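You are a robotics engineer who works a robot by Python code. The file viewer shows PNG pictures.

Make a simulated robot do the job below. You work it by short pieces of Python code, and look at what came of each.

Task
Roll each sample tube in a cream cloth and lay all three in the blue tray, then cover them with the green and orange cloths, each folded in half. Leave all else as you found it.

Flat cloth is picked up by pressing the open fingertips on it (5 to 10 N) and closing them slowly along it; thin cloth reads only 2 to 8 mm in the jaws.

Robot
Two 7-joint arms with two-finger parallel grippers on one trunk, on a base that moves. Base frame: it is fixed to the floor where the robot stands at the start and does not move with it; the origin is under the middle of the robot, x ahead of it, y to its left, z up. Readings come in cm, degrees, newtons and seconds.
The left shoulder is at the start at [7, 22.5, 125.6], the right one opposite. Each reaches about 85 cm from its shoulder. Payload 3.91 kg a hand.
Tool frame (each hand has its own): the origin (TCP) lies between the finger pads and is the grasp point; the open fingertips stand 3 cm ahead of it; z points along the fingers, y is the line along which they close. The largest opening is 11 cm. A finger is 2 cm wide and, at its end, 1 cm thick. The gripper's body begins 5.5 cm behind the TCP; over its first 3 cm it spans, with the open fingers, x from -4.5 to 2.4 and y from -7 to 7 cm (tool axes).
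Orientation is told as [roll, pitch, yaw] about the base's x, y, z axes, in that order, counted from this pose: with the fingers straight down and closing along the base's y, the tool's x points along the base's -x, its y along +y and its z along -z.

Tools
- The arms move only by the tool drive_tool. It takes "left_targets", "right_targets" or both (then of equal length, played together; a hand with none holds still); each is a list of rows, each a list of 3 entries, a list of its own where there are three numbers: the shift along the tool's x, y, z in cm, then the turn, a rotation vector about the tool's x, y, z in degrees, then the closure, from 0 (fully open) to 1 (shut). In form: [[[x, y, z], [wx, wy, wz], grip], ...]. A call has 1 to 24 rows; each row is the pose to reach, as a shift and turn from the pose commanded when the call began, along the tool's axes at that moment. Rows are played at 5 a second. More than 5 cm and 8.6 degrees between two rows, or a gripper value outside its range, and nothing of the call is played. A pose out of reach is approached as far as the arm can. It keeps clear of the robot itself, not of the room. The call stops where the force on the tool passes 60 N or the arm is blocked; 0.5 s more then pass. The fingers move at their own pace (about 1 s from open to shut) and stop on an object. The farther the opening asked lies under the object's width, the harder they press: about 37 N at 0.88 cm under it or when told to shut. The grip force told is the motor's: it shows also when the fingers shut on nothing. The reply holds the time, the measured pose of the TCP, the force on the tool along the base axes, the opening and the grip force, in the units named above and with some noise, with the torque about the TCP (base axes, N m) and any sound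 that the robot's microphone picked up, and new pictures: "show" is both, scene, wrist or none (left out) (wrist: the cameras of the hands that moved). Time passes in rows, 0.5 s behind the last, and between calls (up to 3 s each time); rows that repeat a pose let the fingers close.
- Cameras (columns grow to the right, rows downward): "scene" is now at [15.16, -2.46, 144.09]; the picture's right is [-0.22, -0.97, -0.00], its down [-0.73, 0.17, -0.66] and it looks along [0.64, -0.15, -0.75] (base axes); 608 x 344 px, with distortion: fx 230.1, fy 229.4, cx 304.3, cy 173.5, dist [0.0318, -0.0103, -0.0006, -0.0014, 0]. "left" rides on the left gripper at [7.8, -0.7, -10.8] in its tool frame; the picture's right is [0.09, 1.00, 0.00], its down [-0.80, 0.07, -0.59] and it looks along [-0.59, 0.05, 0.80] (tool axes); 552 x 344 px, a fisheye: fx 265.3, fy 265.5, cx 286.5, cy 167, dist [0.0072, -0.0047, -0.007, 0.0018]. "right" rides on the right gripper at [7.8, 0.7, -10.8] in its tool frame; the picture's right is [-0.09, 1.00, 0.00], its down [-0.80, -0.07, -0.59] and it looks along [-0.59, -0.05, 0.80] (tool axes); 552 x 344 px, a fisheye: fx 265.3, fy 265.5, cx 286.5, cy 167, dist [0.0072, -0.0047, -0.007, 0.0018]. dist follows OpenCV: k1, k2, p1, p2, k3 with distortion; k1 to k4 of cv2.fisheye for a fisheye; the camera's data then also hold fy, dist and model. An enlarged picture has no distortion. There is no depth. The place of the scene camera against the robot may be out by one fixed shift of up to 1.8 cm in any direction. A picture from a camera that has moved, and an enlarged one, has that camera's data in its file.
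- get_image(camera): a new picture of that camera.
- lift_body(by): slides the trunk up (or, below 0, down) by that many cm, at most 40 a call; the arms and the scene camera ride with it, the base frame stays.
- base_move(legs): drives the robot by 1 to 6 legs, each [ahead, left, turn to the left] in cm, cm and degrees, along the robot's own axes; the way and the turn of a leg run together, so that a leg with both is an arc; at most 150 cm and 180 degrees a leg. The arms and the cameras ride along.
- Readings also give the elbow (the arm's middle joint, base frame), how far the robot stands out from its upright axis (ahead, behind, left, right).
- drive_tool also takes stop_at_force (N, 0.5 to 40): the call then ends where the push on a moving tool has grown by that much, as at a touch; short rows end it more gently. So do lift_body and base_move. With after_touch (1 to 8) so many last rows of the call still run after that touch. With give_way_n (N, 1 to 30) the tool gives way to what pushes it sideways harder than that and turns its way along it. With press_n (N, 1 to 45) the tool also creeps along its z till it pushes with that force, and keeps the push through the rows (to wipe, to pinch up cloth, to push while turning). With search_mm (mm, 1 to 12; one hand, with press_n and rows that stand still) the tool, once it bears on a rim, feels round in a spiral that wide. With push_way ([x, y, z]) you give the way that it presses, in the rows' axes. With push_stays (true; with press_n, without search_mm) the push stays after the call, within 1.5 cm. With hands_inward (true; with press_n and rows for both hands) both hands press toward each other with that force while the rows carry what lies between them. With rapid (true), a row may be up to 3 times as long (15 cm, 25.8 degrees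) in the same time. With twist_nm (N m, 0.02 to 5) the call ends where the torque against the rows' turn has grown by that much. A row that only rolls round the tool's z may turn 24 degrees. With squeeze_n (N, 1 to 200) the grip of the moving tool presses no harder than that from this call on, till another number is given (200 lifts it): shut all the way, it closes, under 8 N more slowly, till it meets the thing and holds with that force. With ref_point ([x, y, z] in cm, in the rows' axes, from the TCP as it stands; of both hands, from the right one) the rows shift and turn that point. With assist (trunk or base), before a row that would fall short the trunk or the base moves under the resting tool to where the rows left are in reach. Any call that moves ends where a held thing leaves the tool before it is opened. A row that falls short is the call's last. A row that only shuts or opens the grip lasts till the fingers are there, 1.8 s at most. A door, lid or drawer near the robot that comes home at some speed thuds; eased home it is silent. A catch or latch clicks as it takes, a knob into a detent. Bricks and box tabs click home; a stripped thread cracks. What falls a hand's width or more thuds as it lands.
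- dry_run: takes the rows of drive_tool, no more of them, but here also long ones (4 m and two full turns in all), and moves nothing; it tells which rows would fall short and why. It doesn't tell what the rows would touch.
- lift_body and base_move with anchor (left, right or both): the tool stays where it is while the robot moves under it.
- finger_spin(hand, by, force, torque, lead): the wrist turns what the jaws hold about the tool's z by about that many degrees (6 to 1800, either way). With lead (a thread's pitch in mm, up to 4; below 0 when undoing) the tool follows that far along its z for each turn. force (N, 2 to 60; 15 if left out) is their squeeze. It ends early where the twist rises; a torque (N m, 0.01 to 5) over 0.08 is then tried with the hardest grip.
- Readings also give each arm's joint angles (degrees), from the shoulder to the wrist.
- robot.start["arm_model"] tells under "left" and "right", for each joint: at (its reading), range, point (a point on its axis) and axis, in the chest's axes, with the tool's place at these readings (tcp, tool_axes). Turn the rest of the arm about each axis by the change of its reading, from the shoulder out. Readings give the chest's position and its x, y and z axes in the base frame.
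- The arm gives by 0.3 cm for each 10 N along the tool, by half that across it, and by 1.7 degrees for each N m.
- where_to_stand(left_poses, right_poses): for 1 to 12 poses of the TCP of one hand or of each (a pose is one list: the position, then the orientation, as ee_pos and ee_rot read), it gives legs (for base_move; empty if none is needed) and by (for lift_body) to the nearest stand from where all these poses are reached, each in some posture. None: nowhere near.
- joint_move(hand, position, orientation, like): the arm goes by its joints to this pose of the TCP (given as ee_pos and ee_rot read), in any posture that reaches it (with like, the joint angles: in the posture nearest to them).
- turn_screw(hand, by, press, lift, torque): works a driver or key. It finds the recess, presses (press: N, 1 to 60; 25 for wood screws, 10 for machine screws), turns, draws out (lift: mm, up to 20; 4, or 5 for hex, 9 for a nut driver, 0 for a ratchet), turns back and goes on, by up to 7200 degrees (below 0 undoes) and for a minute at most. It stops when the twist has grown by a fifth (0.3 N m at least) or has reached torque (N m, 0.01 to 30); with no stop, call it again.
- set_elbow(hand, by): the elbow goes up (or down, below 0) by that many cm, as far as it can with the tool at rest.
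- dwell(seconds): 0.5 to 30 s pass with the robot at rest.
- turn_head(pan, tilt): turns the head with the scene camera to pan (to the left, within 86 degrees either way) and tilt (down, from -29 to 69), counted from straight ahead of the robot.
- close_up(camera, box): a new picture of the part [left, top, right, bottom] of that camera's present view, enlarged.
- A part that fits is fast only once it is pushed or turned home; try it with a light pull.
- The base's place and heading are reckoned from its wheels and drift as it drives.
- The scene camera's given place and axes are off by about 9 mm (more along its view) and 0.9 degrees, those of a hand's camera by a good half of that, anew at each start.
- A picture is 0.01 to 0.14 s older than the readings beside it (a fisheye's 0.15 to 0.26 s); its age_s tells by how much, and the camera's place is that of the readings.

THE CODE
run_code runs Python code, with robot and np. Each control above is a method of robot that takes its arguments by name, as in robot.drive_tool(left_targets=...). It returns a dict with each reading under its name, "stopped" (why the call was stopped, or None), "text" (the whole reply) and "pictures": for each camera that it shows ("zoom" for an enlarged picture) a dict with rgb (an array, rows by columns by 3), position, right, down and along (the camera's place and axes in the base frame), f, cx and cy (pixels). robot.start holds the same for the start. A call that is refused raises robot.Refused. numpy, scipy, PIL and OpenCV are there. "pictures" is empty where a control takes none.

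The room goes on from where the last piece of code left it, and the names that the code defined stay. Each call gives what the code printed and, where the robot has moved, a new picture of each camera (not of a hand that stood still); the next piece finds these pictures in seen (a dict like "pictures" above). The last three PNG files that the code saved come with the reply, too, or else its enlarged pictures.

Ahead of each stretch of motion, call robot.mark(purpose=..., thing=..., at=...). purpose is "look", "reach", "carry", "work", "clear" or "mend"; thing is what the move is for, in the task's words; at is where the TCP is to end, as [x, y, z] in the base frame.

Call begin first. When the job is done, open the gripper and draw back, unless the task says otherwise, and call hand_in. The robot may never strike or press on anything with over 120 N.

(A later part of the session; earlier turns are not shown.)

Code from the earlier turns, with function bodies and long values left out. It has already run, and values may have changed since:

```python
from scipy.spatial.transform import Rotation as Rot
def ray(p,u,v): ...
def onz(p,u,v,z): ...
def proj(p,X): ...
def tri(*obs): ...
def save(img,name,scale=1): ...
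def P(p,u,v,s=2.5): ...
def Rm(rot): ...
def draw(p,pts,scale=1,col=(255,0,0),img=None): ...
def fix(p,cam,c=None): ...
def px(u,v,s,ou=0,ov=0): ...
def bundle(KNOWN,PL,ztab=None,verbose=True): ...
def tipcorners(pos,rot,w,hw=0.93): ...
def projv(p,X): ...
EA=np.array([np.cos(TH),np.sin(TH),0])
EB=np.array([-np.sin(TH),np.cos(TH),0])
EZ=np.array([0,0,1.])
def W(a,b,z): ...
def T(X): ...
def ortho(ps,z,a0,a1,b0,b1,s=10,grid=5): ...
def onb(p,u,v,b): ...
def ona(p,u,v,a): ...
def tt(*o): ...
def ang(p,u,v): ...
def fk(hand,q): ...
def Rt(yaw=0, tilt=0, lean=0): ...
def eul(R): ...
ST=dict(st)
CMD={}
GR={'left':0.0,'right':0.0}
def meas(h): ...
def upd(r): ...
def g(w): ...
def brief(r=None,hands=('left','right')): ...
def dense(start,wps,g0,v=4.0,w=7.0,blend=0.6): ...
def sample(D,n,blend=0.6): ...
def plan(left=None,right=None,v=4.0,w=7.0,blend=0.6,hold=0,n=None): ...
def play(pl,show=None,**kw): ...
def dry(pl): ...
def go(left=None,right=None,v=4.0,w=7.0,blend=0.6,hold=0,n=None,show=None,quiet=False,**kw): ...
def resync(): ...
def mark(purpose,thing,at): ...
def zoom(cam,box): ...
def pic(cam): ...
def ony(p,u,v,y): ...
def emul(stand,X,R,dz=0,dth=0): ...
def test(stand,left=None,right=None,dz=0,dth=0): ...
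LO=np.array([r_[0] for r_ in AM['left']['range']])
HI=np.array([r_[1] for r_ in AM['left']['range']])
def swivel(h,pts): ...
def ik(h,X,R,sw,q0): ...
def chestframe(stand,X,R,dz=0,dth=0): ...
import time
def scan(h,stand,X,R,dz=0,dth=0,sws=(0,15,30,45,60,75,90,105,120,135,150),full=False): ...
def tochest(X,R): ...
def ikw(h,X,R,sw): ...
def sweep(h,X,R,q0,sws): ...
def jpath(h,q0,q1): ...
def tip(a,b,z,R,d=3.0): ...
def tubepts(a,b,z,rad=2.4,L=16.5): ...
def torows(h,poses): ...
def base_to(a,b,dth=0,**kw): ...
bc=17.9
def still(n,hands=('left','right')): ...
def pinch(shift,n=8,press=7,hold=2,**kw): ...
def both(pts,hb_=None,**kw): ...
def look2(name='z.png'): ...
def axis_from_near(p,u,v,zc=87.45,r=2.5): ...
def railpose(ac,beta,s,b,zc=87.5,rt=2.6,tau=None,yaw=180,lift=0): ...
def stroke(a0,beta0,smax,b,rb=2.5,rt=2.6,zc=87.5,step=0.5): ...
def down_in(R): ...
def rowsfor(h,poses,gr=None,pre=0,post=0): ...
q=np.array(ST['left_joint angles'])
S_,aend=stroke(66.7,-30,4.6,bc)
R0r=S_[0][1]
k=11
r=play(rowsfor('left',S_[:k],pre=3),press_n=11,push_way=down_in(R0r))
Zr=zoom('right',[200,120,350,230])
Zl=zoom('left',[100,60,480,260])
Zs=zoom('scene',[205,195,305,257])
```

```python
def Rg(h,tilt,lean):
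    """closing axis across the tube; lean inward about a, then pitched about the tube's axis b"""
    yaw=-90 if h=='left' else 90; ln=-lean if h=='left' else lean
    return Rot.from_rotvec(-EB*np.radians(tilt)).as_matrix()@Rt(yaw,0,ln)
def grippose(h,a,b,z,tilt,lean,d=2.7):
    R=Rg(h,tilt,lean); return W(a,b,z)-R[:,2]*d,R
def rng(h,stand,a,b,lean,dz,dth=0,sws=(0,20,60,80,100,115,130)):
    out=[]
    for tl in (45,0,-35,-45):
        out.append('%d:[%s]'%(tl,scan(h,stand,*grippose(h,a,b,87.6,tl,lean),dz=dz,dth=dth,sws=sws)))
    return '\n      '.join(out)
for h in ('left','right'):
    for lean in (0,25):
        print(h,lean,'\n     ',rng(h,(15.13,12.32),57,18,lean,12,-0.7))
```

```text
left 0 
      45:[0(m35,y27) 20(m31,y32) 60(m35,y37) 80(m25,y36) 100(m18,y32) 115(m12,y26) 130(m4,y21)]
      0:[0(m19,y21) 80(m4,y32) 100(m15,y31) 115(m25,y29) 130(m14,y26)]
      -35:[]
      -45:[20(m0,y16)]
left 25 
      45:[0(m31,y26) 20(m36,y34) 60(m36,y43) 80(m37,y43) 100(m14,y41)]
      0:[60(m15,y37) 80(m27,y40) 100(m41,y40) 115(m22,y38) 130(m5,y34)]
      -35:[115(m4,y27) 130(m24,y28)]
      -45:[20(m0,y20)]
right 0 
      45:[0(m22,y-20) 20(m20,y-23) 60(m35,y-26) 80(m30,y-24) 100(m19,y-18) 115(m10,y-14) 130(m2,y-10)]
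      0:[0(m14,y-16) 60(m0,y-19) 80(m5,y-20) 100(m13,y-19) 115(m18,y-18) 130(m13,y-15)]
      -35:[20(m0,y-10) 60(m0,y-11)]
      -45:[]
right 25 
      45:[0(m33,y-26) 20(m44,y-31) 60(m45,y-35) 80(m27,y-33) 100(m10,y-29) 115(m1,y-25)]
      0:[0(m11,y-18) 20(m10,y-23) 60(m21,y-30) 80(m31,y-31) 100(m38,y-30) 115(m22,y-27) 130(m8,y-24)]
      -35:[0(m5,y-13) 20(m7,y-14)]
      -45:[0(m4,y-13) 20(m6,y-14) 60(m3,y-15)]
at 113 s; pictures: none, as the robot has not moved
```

```python
def fastik(h,X,R,sw,q):
    q=np.array(q,float)
    for it in range(25):
        p,Rq,pts,axs=fk(h,q)
        s0=swivel(h,pts)
        e=np.concatenate([X-p,np.degrees(Rot.from_matrix(R@Rq.T).as_rotvec())*0.3,[((sw-s0+180)%360-180)*0.1]])
        if np.linalg.norm(e)<0.02: return q,True
        J=np.zeros((7,7))
        for i in range(7):
            J[:3,i]=np.cross(axs[i],p-pts[i])*np.pi/180; J[3:6,i]=axs[i]*0.3
            pp=pts.copy(); pp[i+1:]+=np.cross(axs[i],pts[i+1:]-pts[i])*np.radians(0.01)
            J[6,i]=((swivel(h,pp)-s0+180)%360-180)/0.01*0.1
        dq=np.linalg.solve(J.T@J+1e-5*np.eye(7),J.T@e); m=np.abs(dq).max()
        q=q+dq*min(1,25/m)
    return q,False
def margin(q): return min((q-LO).min(),(HI-q).min())
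def best_margin(h,Xc,Rc,sws=(80,95,110,125,140)):
    b=(-99,None)
    for sw in sws:
        q,ok=fastik(h,Xc,Rc,sw,[sw*0.8,30,-sw*0.9,90,-60*np.sin(np.radians(sw)),-40*np.cos(np.radians(sw)),60])
        if ok and margin(q)>b[0]: b=(margin(q),sw)
    return b
t0=time.time(); res=[]
for dz in (12,18):
  for fa in (30,36,42):
    for lb in (-4,6,16,26):
      for lean in (15,25,35):
        ms=[best_margin('left',*chestframe((0,0),*grippose('left',fa,lb,87.6,tl,lean),dz)) for tl in (45,0,-45)]
        res.append((round(min(m[0] for m in ms),1),dz,fa,lb,lean,[(round(m[0]),m[1]) for m in ms]))
res.sort(key=lambda x:-x[0])
for x in res[:25]: print(x)
print(time.time()-t0)
```

```text
(np.float64(29.2), 12, 30, 6, 35, [(30, 80), (33, 80), (29, 110)])
(np.float64(27.6), 12, 30, 16, 35, [(30, 110), (33, 95), (28, 125)])
(np.float64(25.3), 12, 36, 6, 35, [(34, 80), (41, 95), (25, 125)])
(np.float64(22.5), 18, 30, 6, 35, [(33, 80), (44, 80), (22, 110)])
(np.float64(20.1), 12, 36, -4, 35, [(20, 80), (46, 80), (25, 110)])
(np.float64(20.0), 12, 30, 16, 25, [(27, 110), (29, 95), (20, 125)])
(np.float64(18.2), 12, 36, 16, 25, [(30, 95), (36, 95), (18, 140)])
(np.float64(17.3), 18, 30, 16, 35, [(43, 110), (45, 95), (17, 125)])
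(np.float64(16.6), 12, 36, 6, 25, [(28, 80), (40, 95), (17, 125)])
(np.float64(16.3), 12, 30, 26, 35, [(16, 80), (40, 110), (18, 140)])
(np.float64(15.7), 12, 30, 26, 25, [(31, 140), (34, 110), (16, 140)])
(np.float64(15.3), 12, 36, -4, 25, [(15, 80), (38, 95), (24, 125)])
(np.float64(15.1), 18, 30, 16, 15, [(38, 80), (38, 95), (15, 140)])
(np.float64(14.8), 12, 36, 6, 15, [(17, 80), (32, 95), (15, 140)])
(np.float64(13.8), 18, 30, 16, 25, [(39, 95), (40, 95), (14, 140)])
(np.float64(13.1), 12, 36, 16, 35, [(35, 110), (39, 95), (13, 140)])
(np.float64(12.3), 12, 30, 16, 15, [(25, 80), (28, 95), (12, 125)])
(np.float64(12.3), 12, 30, 26, 15, [(26, 125), (30, 110), (12, 140)])
(np.float64(11.7), 18, 30, 6, 25, [(12, 80), (42, 80), (24, 125)])
(np.float64(8.7), 12, 30, 6, 25, [(9, 80), (31, 80), (20, 125)])
(np.float64(6.9), 12, 42, 6, 35, [(40, 80), (45, 95), (7, 140)])
(np.float64(6.4), 12, 30, -4, 15, [(6, 110), (34, 95), (20, 125)])
(np.float64(6.1), 12, 36, 16, 15, [(28, 95), (30, 110), (6, 140)])
(np.float64(5.4), 18, 30, -4, 35, [(5, 80), (44, 80), (32, 110)])
(np.float64(4.9), 12, 30, -4, 35, [(5, 80), (37, 80), (29, 110)])
8.835172176361084
at 113 s; pictures: none, as the robot has not moved
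```

```python
LEAN=28
resync(); p=CMD['left'][0]
Gp,Gr=grippose('left',71.5,17.9,87.55,-12,LEAN)
pl=plan(left=[(p+EZ*5-EA*0.5,Rt(-170,55),g(9)),(W(69,21,98),Rt(-125,18,-12),g(8)),(Gp-Gr[:,2]*5.5,Gr,g(7.2)),(Gp-Gr[:,2]*3.8,Gr,g(7.2),1.5)],w=7.5)
seq=pl['left'][::2]+[(Gp,Gr,g(7.2))]+[grippose('left',a,17.9,88.3,tl,LEAN)+(1.0,) for a,tl in [(66,0),(58,18),(52,33),(52,10),(52,-15),(52.5,-35),(53,-47),(52,-20),(52,10),(52,33)]]
print(len(seq)); d=dry({'left':seq})
```

```text
22
dry(22 rows): every row is in reach
at 113 s; pictures: scene
```

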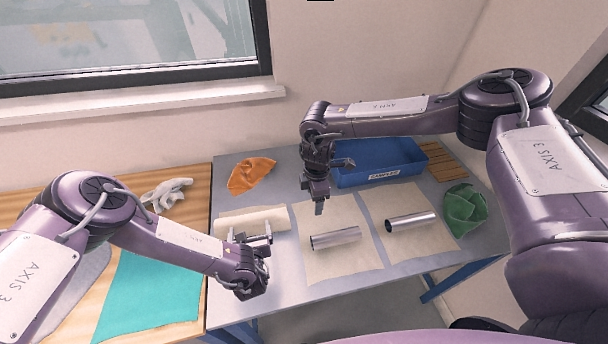

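```python
for t0_ in (-24,-18,-12):
    Gp,Gr=grippose('left',71.5,17.9,87.55,t0_,LEAN)
    pl=plan(left=[(p+EZ*5-EA*0.5,Rt(-170,55),g(9)),(W(69,21,98),Rt(-125,14,-12),g(8)),(Gp-Gr[:,2]*5.5,Gr,g(7.2)),(Gp-Gr[:,2]*3.8,Gr,g(7.2),1.5)],w=7.5)
    seq=pl['left'][::2]+[(Gp,Gr,g(7.2))]+[grippose('left',a,17.9,88.3,tl,LEAN)+(1.0,) for a,tl in [(66,-5),(58,18),(52,33),(52,10),(52,-15),(52.5,-35),(53,-47),(52,-20),(52,10),(52,33)]]
    d=dry({'left':seq})
    if 'every row' in d['text']: break
print(t0_)
mark('mend','slack roll of tube and cream cloth',Gp)
r=play(pl); brief(r,['left'])
Zr=zoom('right',[200,120,350,230]); Zl=zoom('left',[160,20,420,230]); save(np.hstack([draw(Zl,tubepts(71.5,18,87.5,2.5)),draw(Zr,tubepts(71.5,18,87.5,2.5))]),'z.png',1.2)
```

```text
dry(22 rows): every row is in reach
-24
t 119.0 stopped: None
  left T [73.86 21.07 92.67] rot [-27.0, -25.4, -84.6] F [ 1.31 -0.85  1.6 ] w 7.25 gf 0.0 elb [ 50.75  33.85 128.  ] q [74.2, 0.5, -145.4, 21.6, -23.8, 74.5, 71.4]
  > left joints allow a turn about the tool's z of: [250.0, -110.0]
at 119 s; pictures: scene, left, z.png
```

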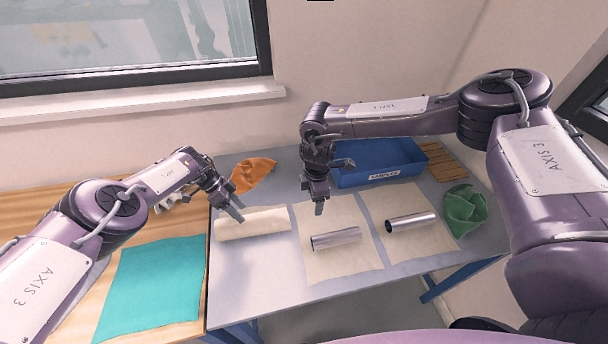

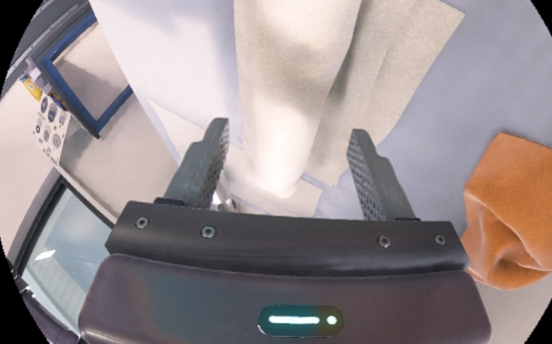

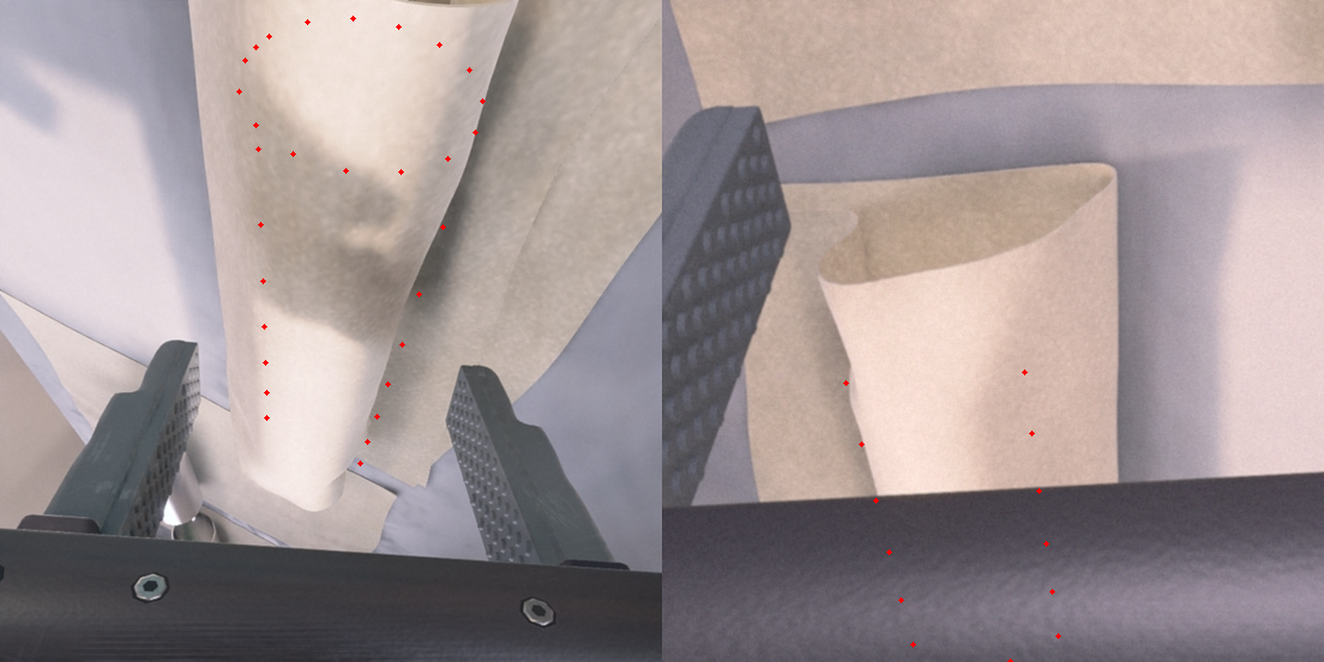

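```python
Gp,Gr=grippose('left',71.35,17.9,87.6,-24,LEAN)
r=go(left=[(Gp,Gr,g(6.6))],v=1.3,blend=0,stop_at_force=12)
r=go(left=[(None,None,1.0)],n=1,squeeze_n=30)
assert 4.7<ST['left_width']<5.8
AW=52.5
wp=[grippose('left',a,17.9,z,tl,LEAN)+(None,) for a,z,tl in [(71.0,88.2,-22),(66,88.4,-10),(58,88.5,16),(AW,88.5,33)]]
mark('mend','slack roll of tube and cream cloth',wp[-1][0])
r=go(left=wp,v=2.2,w=6)
Zl=zoom('left',[130,0,450,230]); Zs=zoom('scene',[195,225,315,320]); save(Zl['rgb'],'z.png',1.3); save(Zs['rgb'],'s.png',1.6)
```

```text
t 121.2 stopped: None
  left T [72.33 19.31 89.68] rot [-26.6, -25.5, -84.8] F [0.86 0.4  2.9 ] w 6.55 gf 0.1 elb [ 49.97  32.75 126.  ] q [70.2, -1.5, -144.9, 19.5, -22.4, 71.8, 72.2]
  > left joints allow a turn about the tool's z of: [250.0, -100.0]
t 122.3 stopped: None
  left T [72.34 19.23 89.6 ] rot [-26.9, -25.4, -84.8] F [-0.12  0.99  2.9 ] w 5.0 gf 27.7 elb [ 49.8   32.53 125.7 ] q [69.5, -2.1, -145.5, 18.0, -21.6, 72.7, 73.0]
  > left joints allow a turn about the tool's z of: [250.0, -100.0]
t 125.9 stopped: None
  left T [51.24 19.29 90.35] rot [36.3, -23.4, -112.9] F [-2.29  0.63 -1.5 ] w 4.96 gf 27.6 elb [ 39.44  56.87 126.1 ] q [58.8, 50.3, -124.2, 115.3, 13.9, -33.3, 10.6]
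  > left joints allow a turn about the tool's z of: [190.0, -180.0]
at 126 s; pictures: scene, left, z.png, s.png
```

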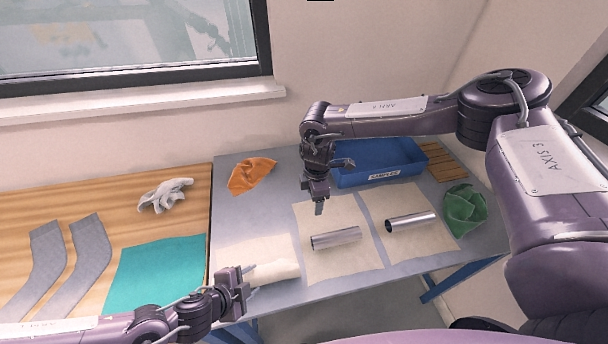

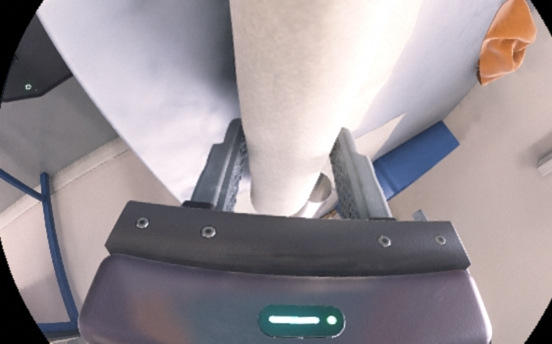

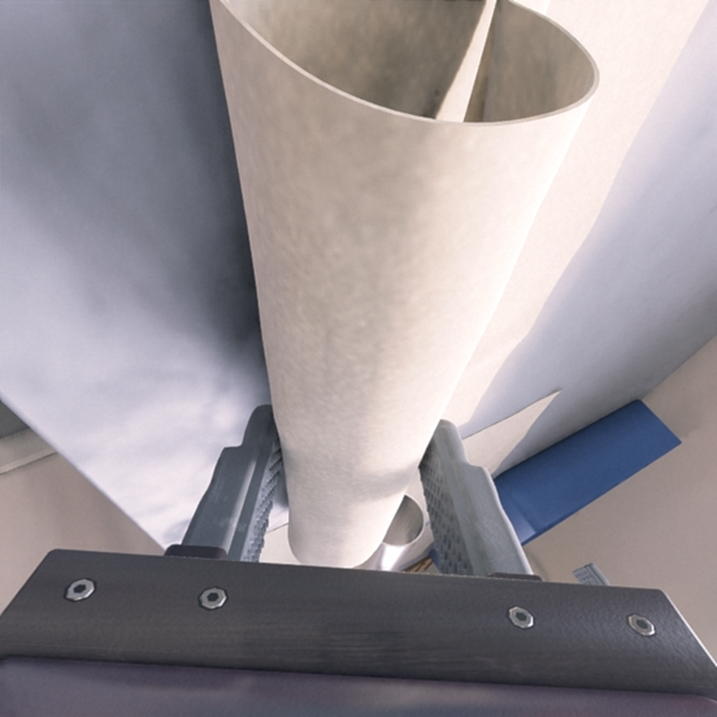

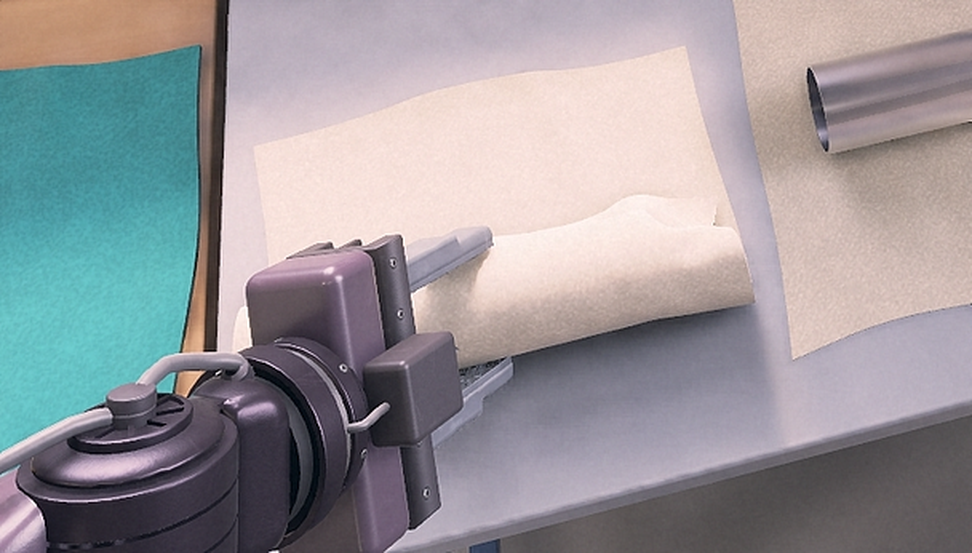

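```python
save(ortho([Zs],85.0,42,72,0,36,s=20),'o.png')
def arc(h,a0,a1,b,z0,z1,t0,t1,gr,step=7.0,d=2.7,bump=0.0):
    n=int(np.ceil(abs(t1-t0)/step))+1; wv=np.ones(n); wv[0]=wv[-1]=0.5; u=np.cumsum(wv)/wv.sum()
    return [grippose(h,a0+(a1-a0)*x,b,z0+(z1-z0)*x+bump*np.sin(np.pi*x),t0+(t1-t0)*x,LEAN,d)+(gr,) for x in u]
rows=arc('left',AW,AW+1.2,17.9,88.5,88.3,33,-46,1.0)
d=dry({'left':rows}); assert 'every row' in d['text']
mark('work','roll the tube in the cream cloth',rows[-1][0])
r=play({'left':rows}); brief(r,['left'])
Zl=zoom('left',[130,0,450,230]); Zs=zoom('scene',[195,225,315,320]); save(Zl['rgb'],'z.png',1.3); save(Zs['rgb'],'s.png',1.6)
```

```text
dry(13 rows): every row is in reach
t 129.3 stopped: None
  left T [55.56 19.15 89.83] rot [-49.7, -19.1, -76.2] F [-1.08 -1.04 -0.1 ] w 4.96 gf 27.4 elb [ 49.83  39.88 126.5 ] q [69.7, 13.3, -119.0, 50.8, -64.3, 55.1, 49.2]
  > left joints allow a turn about the tool's z of: [260.0, -140.0]
at 129 s; pictures: scene, left, o.png, z.png, s.png
```

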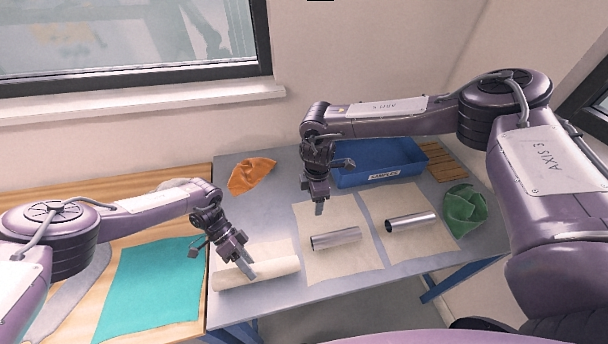

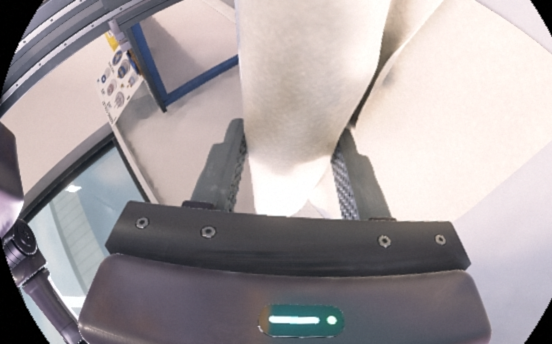

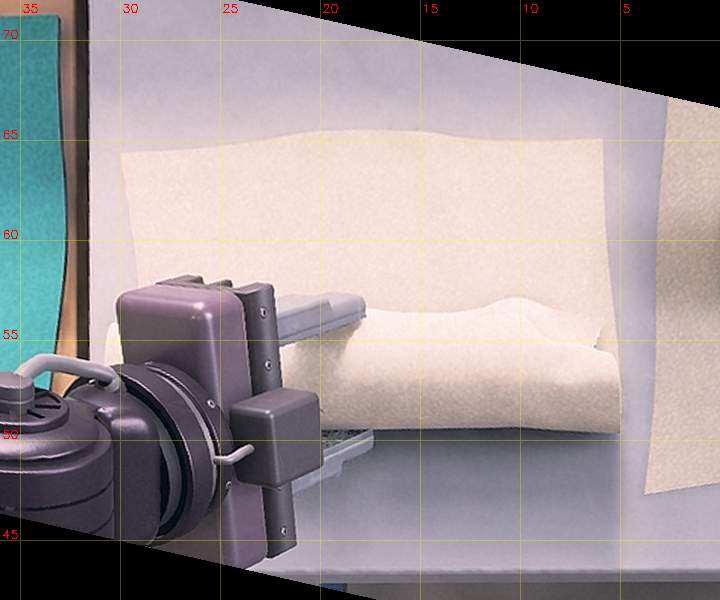

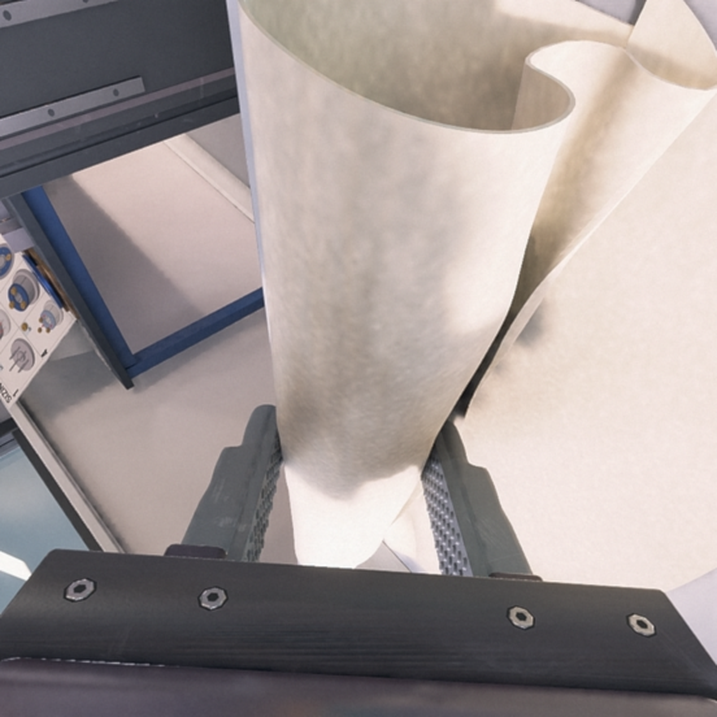

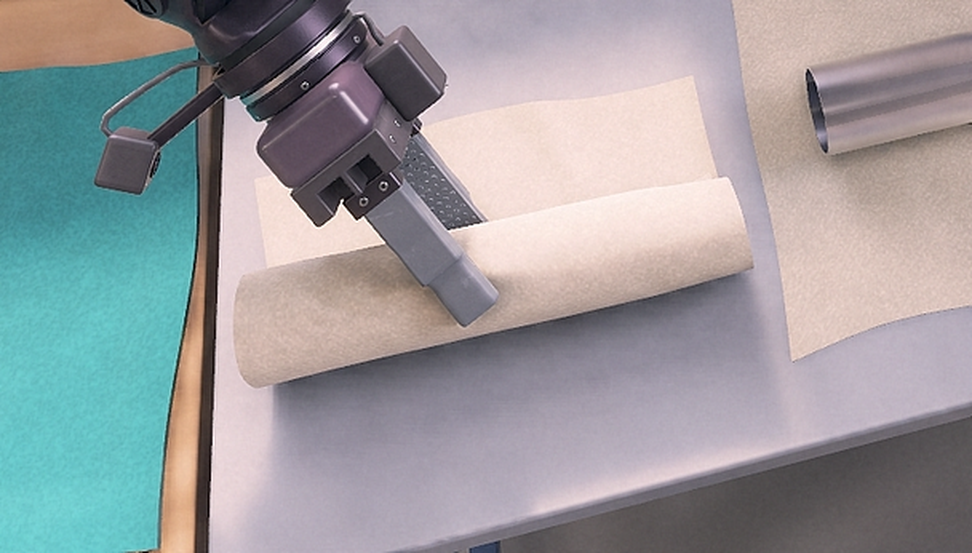

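```python
def lowest(p,R,w):
    return min((p+R@np.array([sx*0.93,sy*(w/2+1.0),3.0]))[2] for sx in(-1,1) for sy in(-1,1))
def back(h,a0,a1,b,z0,z1,t0,t1,w0=5.9,w1=6.1,step=7.6):
    n=int(np.ceil(abs(t1-t0)/step))+3; out=[]
    wv=np.ones(n); wv[0]=0.15; wv[1]=0.5; wv[-2]=0.6; wv[-1]=0.15; u=np.cumsum(wv)/wv.sum()
    for i,x in enumerate(u):
        k=(i+1)/n; e=1.7*min(1,k/0.18,(1-k)/0.2)
        w=7.3 if 0.08<k<0.68 else (w0 if k<=0.08 else w1)
        out.append(grippose(h,a0+(a1-a0)*x,b,z0+(z1-z0)*min(1,x*2.5),t0+(t1-t0)*x,LEAN,2.7+e)+(g(w),))
    return out
a_=AW+1.2
rows=back('left',a_,a_-0.3,17.9,88.3,87.65,-46,33)
print([round(lowest(p,R,11*(1-gr)),2) for p,R,gr in rows])
d=dry({'left':rows}); assert 'every row' in d['text']
mark('work','roll the tube in the cream cloth',rows[-1][0])
p,R=CMD['left']
r=play({'left':[(p,R,g(5.9))]+rows[:-2]}); brief(r,['left']); rest=rows[-2:]
Zl=zoom('left',[130,0,450,230]); Zs=zoom('scene',[195,225,315,320]); save(draw(Zl,tubepts(a_-0.3,18,87.6,2.55)),'z.png',1.3); save(draw(Zs,tubepts(a_-0.3,18,87.6,2.55)),'s.png',1.6)
```

```text
[np.float64(85.41), np.float64(85.49), np.float64(86.08), np.float64(86.47), np.float64(86.88), np.float64(87.32), np.float64(87.89), np.float64(88.44), np.float64(87.88), np.float64(87.45), np.float64(86.95), np.float64(86.09), np.float64(85.37), np.float64(84.86)]
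dry(14 rows): every row is in reach
t 132.8 stopped: None
  left T [51.8  19.83 90.58] rot [30.9, -24.4, -110.7] F [-2.55 -0.61  1.7 ] w 6.14 gf 0.5 elb [ 39.17  57.44 126.9 ] q [59.9, 52.3, -119.3, 115.6, 1.8, -31.0, 18.4]
  > left joints allow a turn about the tool's z of: [200.0, -170.0]
at 133 s; pictures: scene, left, z.png, s.png
```

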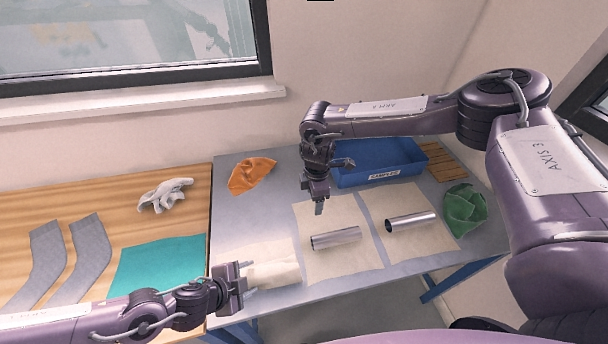

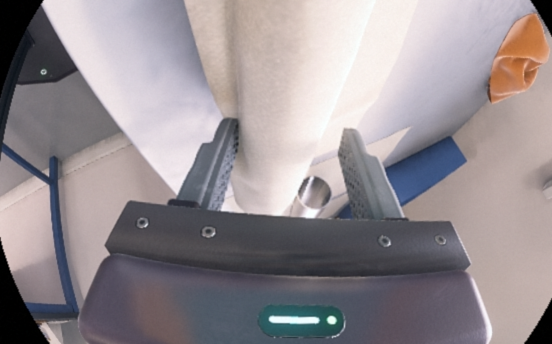

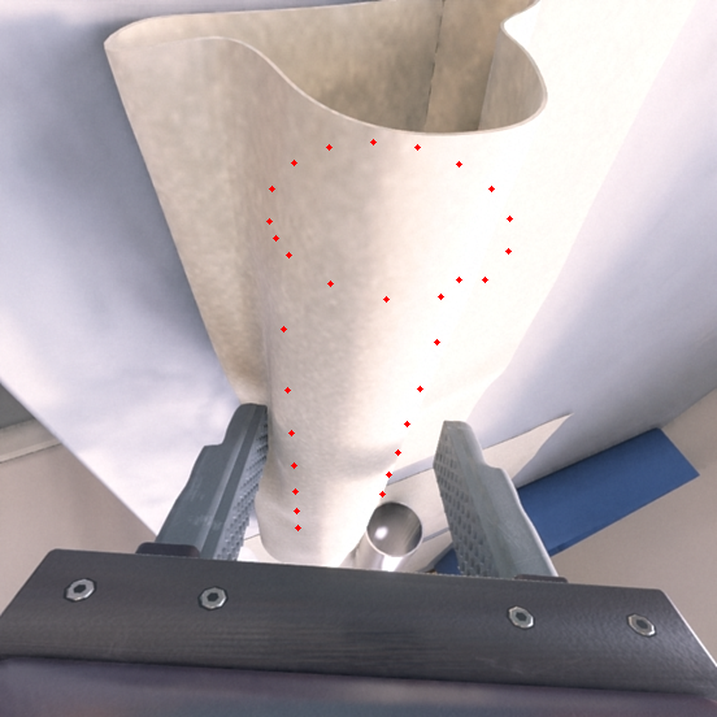

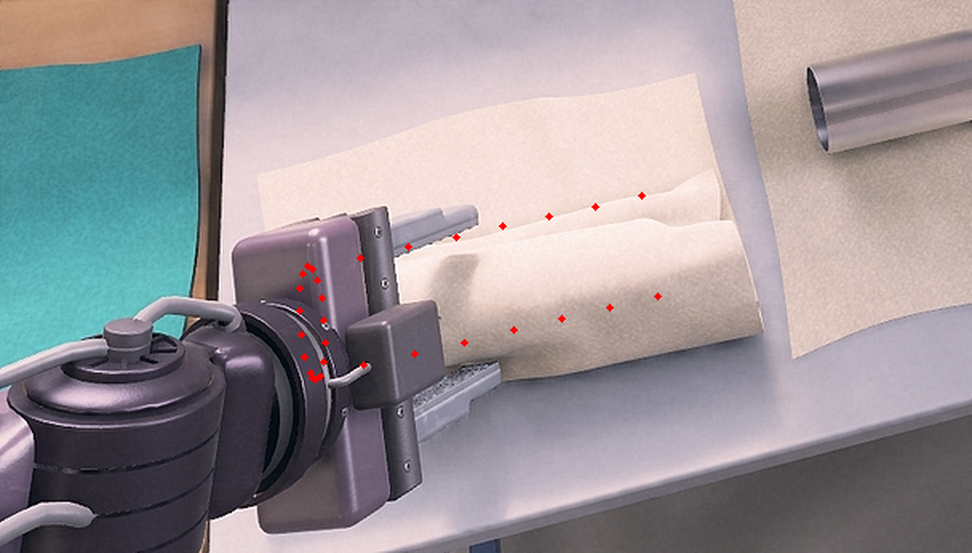

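```python
Gp,Gr=grippose('left',52.6,17.9,87.65,31,LEAN)
print(lowest(Gp,Gr,6.1))
mark('mend','slack roll of tube and cream cloth',Gp)
r=go(left=[(Gp,Gr,g(6.1))],v=0.7,blend=0,stop_at_force=14)
r=go(left=[(None,None,1.0)],n=1,squeeze_n=35)
assert 4.7<ST['left_width']<5.8
Zl=zoom('left',[130,0,450,230]); Zs=zoom('scene',[195,225,315,320]); save(Zl['rgb'],'z.png',1.3); save(ortho([Zs],85.0,42,72,0,36,s=24),'o.png')
```

```text
84.96279907999109
t 133.7 stopped: None
  left T [51.38 19.35 89.73] rot [34.3, -23.7, -112.1] F [1.41 1.68 5.9 ] w 6.1 gf 0.0 elb [ 39.03  56.92 125.7 ] q [57.1, 50.7, -120.8, 114.2, 9.3, -32.3, 12.7]
  > left joints allow a turn about the tool's z of: [200.0, -240.0]
t 135.0 stopped: None
  left T [51.37 19.31 89.61] rot [34.2, -23.8, -111.9] F [-0.22  2.69  4.3 ] w 5.0 gf 37.4 elb [ 39.05  56.82 125.6 ] q [56.9, 50.5, -120.8, 114.1, 9.5, -32.4, 12.8]
  > left joints allow a turn about the tool's z of: [200.0, -240.0]
at 135 s; pictures: scene, left, z.png, o.png
```

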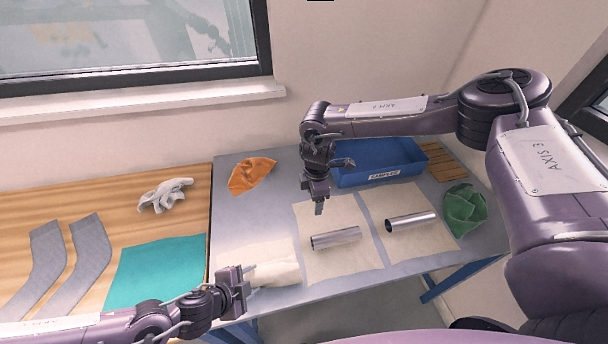

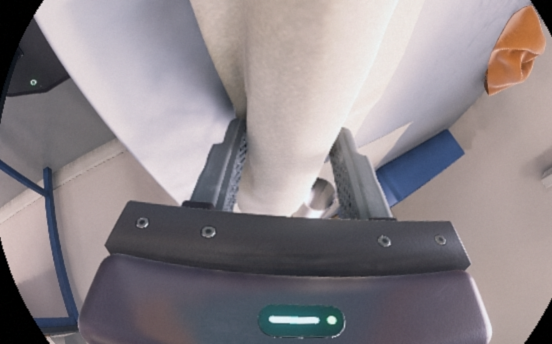

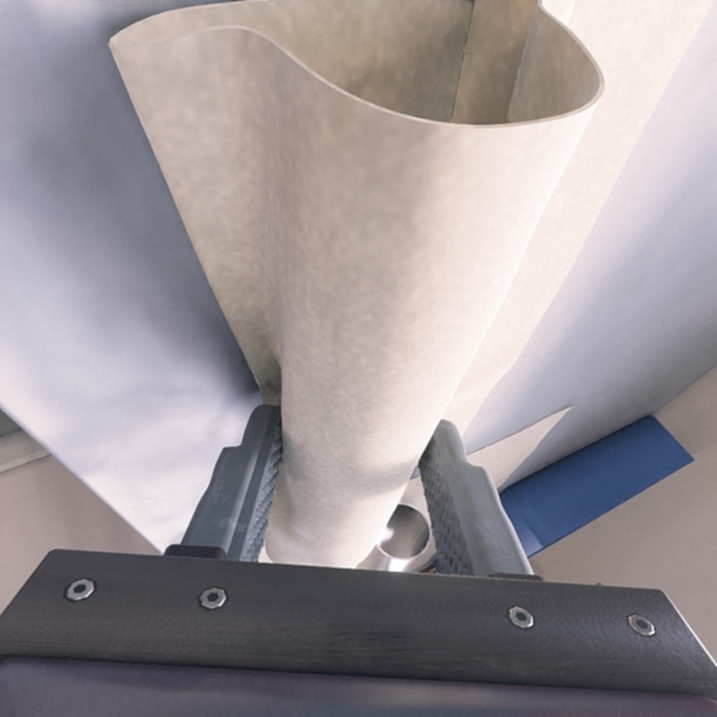

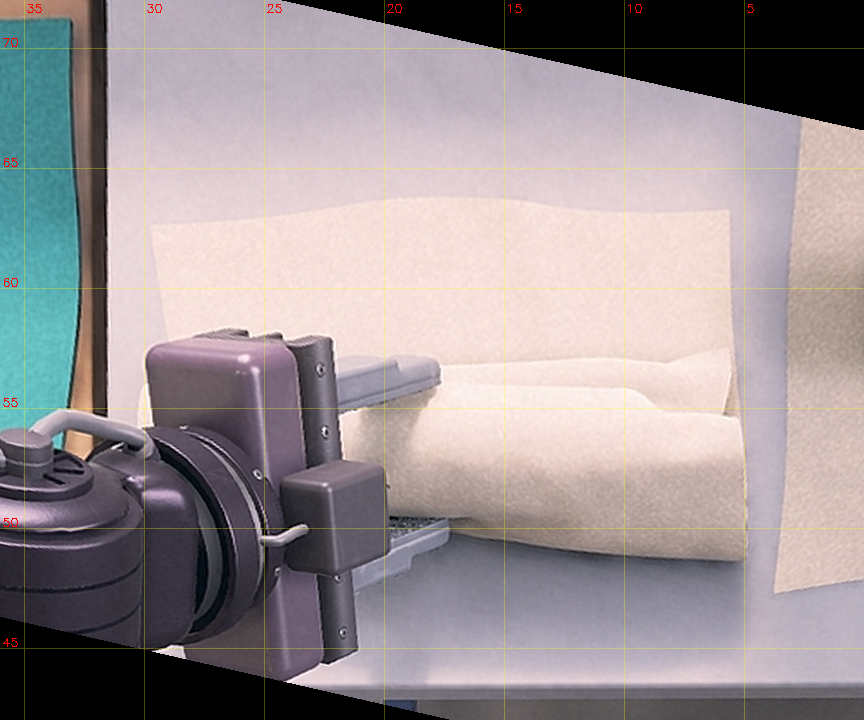

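```python
T0,T1=31,-33; ZC=87.65; NS=12
def ease(n):
    wv=np.ones(n); wv[0]=wv[-1]=0.3; wv[1]=wv[-2]=0.75; return np.cumsum(wv)/wv.sum()
def turnrows(h,a0,a1,b,z=ZC,t0=T0,t1=T1,n=NS):
    return [grippose(h,a0+(a1-a0)*x,b,z+0.08*np.sin(np.pi*x),t0+(t1-t0)*x,LEAN)+(1.0,) for x in ease(n)]
def backrows(h,a0,a1,b0,b1,z=ZC,t0=T1,t1=T0,n=NS):
    out=[]; e=[1.3,2.2]+[2.4]*(n-5)+[2.0,1.0,0.0]; ws=[7.6]*(n-4)+[6.2]*4
    for i,x in enumerate(ease(n)):
        out.append(grippose(h,a0+(a1-a0)*x,b0+(b1-b0)*x,z,t0+(t1-t0)*x,LEAN,2.7+e[i])+(g(ws[i]),))
    return out
a0=50.2; da=2.5; bl,br=17.9,13.4
pre=[grippose('left',a,bl,z,T0,LEAN)+(1.0,) for a,z in [(52.3,88.0),(51.2,88.1),(50.2,88.05),(a0,ZC)]]
Lrows=pre+turnrows('left',a0,a0+da,bl)
Gp,Gr=grippose('right',a0+da,br,ZC,T0,LEAN)
plr=plan(right=[(W(58,0,99),Rg('right',14,14),g(7.5)),(Gp-Gr[:,2]*5,Gr,g(7)),(Gp-Gr[:,2]*2.2,Gr,g(6.4),2.0)],n=len(Lrows))
pl={'left':Lrows,'right':plr['right']}
dry(pl)
full={'left':Lrows[::2]+backrows('left',a0+da,a0+2*da,bl,20.3)[1::2]+turnrows('left',a0+2*da,a0+3*da,20.3)[1::2],
      'right':plr['right'][::2]+turnrows('right',a0+da,a0+2*da,br)[1::2]+backrows('right',a0+2*da,a0+3*da,br,15.5)[1::2]}
dry(full)
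```

```text
dry(16 rows): every row is in reach
dry(20 rows): every row is in reach
at 135 s; pictures: scene
```

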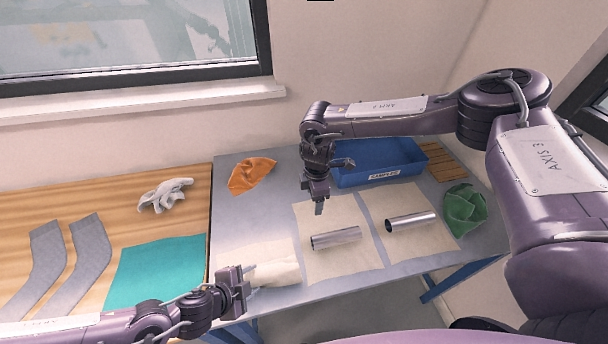

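```python
LN={'left':28,'right':25}
def turnrows(h,a0,a1,b,z=ZC,t0=T0,t1=T1,n=NS):
    return [grippose(h,a0+(a1-a0)*x,b,z+0.08*np.sin(np.pi*x),t0+(t1-t0)*x,LN[h])+(1.0,) for x in ease(n)]
def backrows(h,a0,a1,b0,b1,z=ZC,t0=T1,t1=T0,n=NS):
    out=[]; e=[1.3,2.2]+[2.4]*(n-5)+[2.0,1.0,0.0]; ws=[7.6]*(n-4)+[6.2]*4
    for i,x in enumerate(ease(n)):
        out.append(grippose(h,a0+(a1-a0)*x,b0+(b1-b0)*x,z,t0+(t1-t0)*x,LN[h],2.7+e[i])+(g(ws[i]),))
    return out
Gp,Gr=grippose('right',a0+da,br,ZC,T0,LN['right'])
plr=plan(right=[(W(58,0,100),Rg('right',14,14),g(7.5)),(Gp-Gr[:,2]*5.5,Gr,g(7)),(Gp-Gr[:,2]*2.2,Gr,g(6.4),2.0)],n=len(Lrows))
pl={'left':Lrows,'right':plr['right']}
d=dry(pl); assert 'every row' in d['text']
mark('work','roll the tube in the cream cloth',Lrows[-1][0])
r=play(pl); brief(r)
def look3(box=[195,225,315,320]):
    Zl=zoom('left',[130,0,450,230]); Zr=zoom('right',[130,0,450,230]); Zs=zoom('scene',box)
    save(np.hstack([Zl['rgb'],Zr['rgb']]),'z.png',1.2); save(Zs['rgb'],'s.png',1.5); return Zl,Zr,Zs
Zl,Zr,Zs=look3()
```

```text
dry(16 rows): every row is in reach
t 138.7 stopped: None
  left T [54.13 19.26 89.75] rot [-36.5, -23.2, -80.3] F [-0.72 -0.69  3.3 ] w 4.92 gf 33.0 elb [ 47.77  46.99 127.  ] q [68.5, 27.7, -108.9, 73.2, -56.3, 32.0, 54.9]
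  right T [50.38 11.42 91.54] rot [-33.5, -21.5, 96.4] F [-0.68  0.62 -0.3 ] w 6.36 gf 0.0 elb [ 43.81 -27.   125.6 ] q [63.9, 37.0, -124.7, 115.3, 4.3, -45.8, 25.4]
  > left joints allow a turn about the tool's z of: [250.0, -130.0]
  > right joints allow a turn about the tool's z of: [250.0, -220.0]
at 139 s; pictures: scene, right, left, z.png, s.png
```

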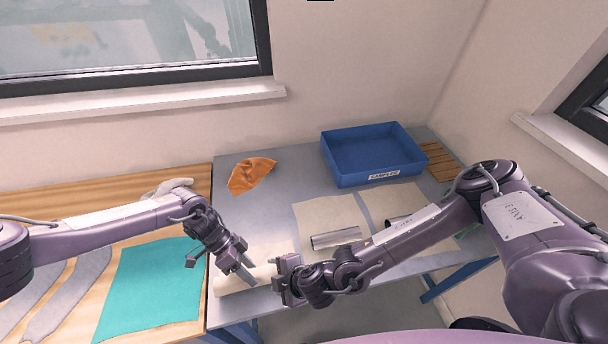

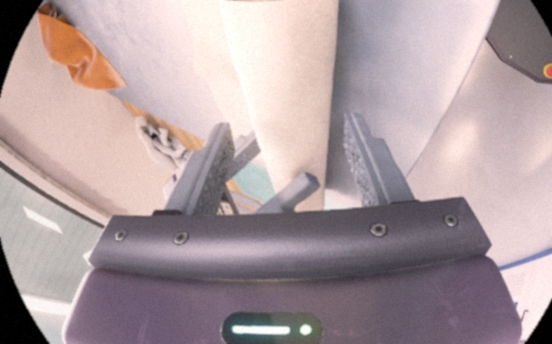

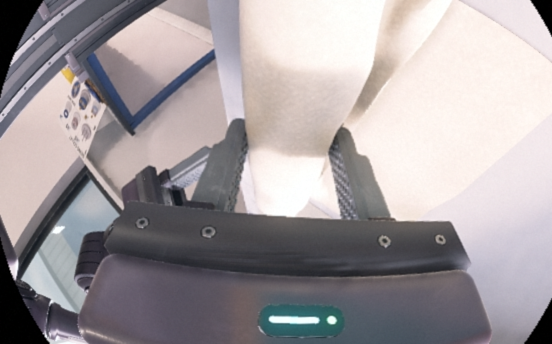

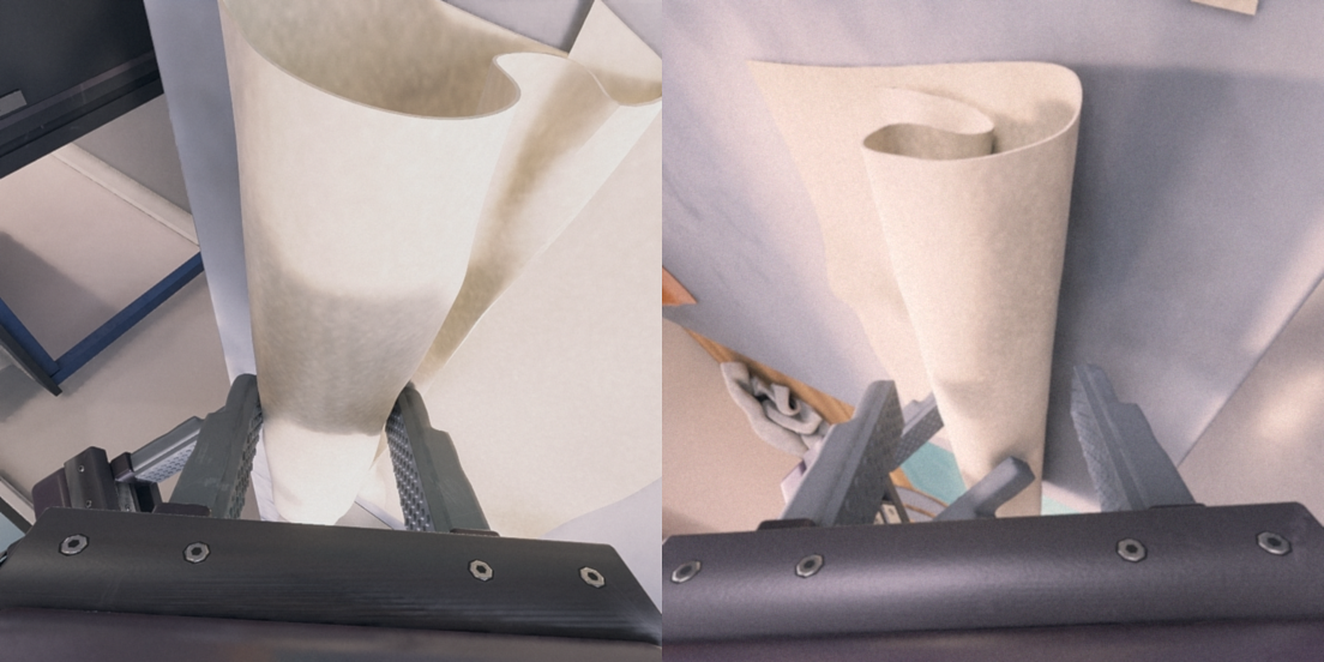

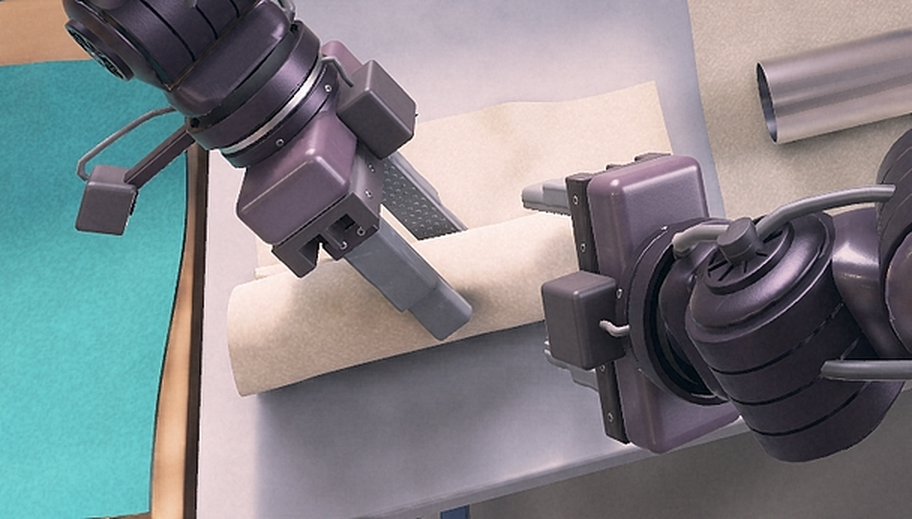

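```python
def hold(h,gr=None): return (CMD[h][0],CMD[h][1],GR[h] if gr is None else gr)
def handover(new,old):
    r=play({new:[hold(new,1.0),hold(new,1.0)],old:[hold(old),hold(old)]})
    w=ST[new+'_width']; print('grip',new,w,ST[new+'_grasp_force'])
    assert 4.7<w<5.9 and not r['stopped']
def cycle(turner,other,a0,a1,bt,bo0,bo1,last=False):
    Tr=turnrows(turner,a0,a1,bt); Bk=backrows(other,a0,a1,bo0,bo1)
    pl={turner:[hold(turner)]+Tr,other:[hold(other,g(5.7))]+Bk}
    d=dry(pl); assert 'every row' in d['text']
    mark('work','roll the tube in the cream cloth',Tr[-1][0])
    r=play(pl); brief(r); return r
ac=a0+da
r=go(right=[(Gp,Gr,g(6.2))],v=0.9,blend=0)
handover('right','left')
LN['left']=28
r=cycle('right','left',ac,ac+2.6,br,bl,20.3); ac+=2.6
Zl,Zr,Zs=look3()
```

```text
t 140.4 stopped: None
  right T [51.46 12.26 89.77] rot [-33.5, -21.4, 96.4] F [-0.77  1.42 -0.4 ] w 6.36 gf 0.1 elb [ 44.16 -25.75 124.6 ] q [62.1, 34.2, -123.7, 110.4, 4.0, -44.0, 26.1]
  > right joints allow a turn about the tool's z of: [250.0, -220.0]
grip right 4.96 37.3
dry(13 rows): every row is in reach
t 146.4 stopped: None
  left T [53.89 21.82 89.74] rot [34.0, -23.8, -112.2] F [-4.32  3.31  8.6 ] w 6.18 gf 0.1 elb [ 37.99  58.11 126.5 ] q [56.9, 54.3, -116.3, 112.0, 4.0, -26.9, 13.5]
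  right T [56.64 12.32 89.71] rot [35.6, -20.8, 68.7] F [ 1.1   0.03 -1.6 ] w 4.96 gf 37.2 elb [ 49.35 -14.36 125.8 ] q [67.6, 11.4, -106.4, 57.0, -62.8, 32.8, 53.7]
  > left joints allow a turn about the tool's z of: [200.0, -170.0]
  > right joints allow a turn about the tool's z of: [130.0, -260.0]
at 146 s; pictures: scene, right, left, z.png, s.png
```

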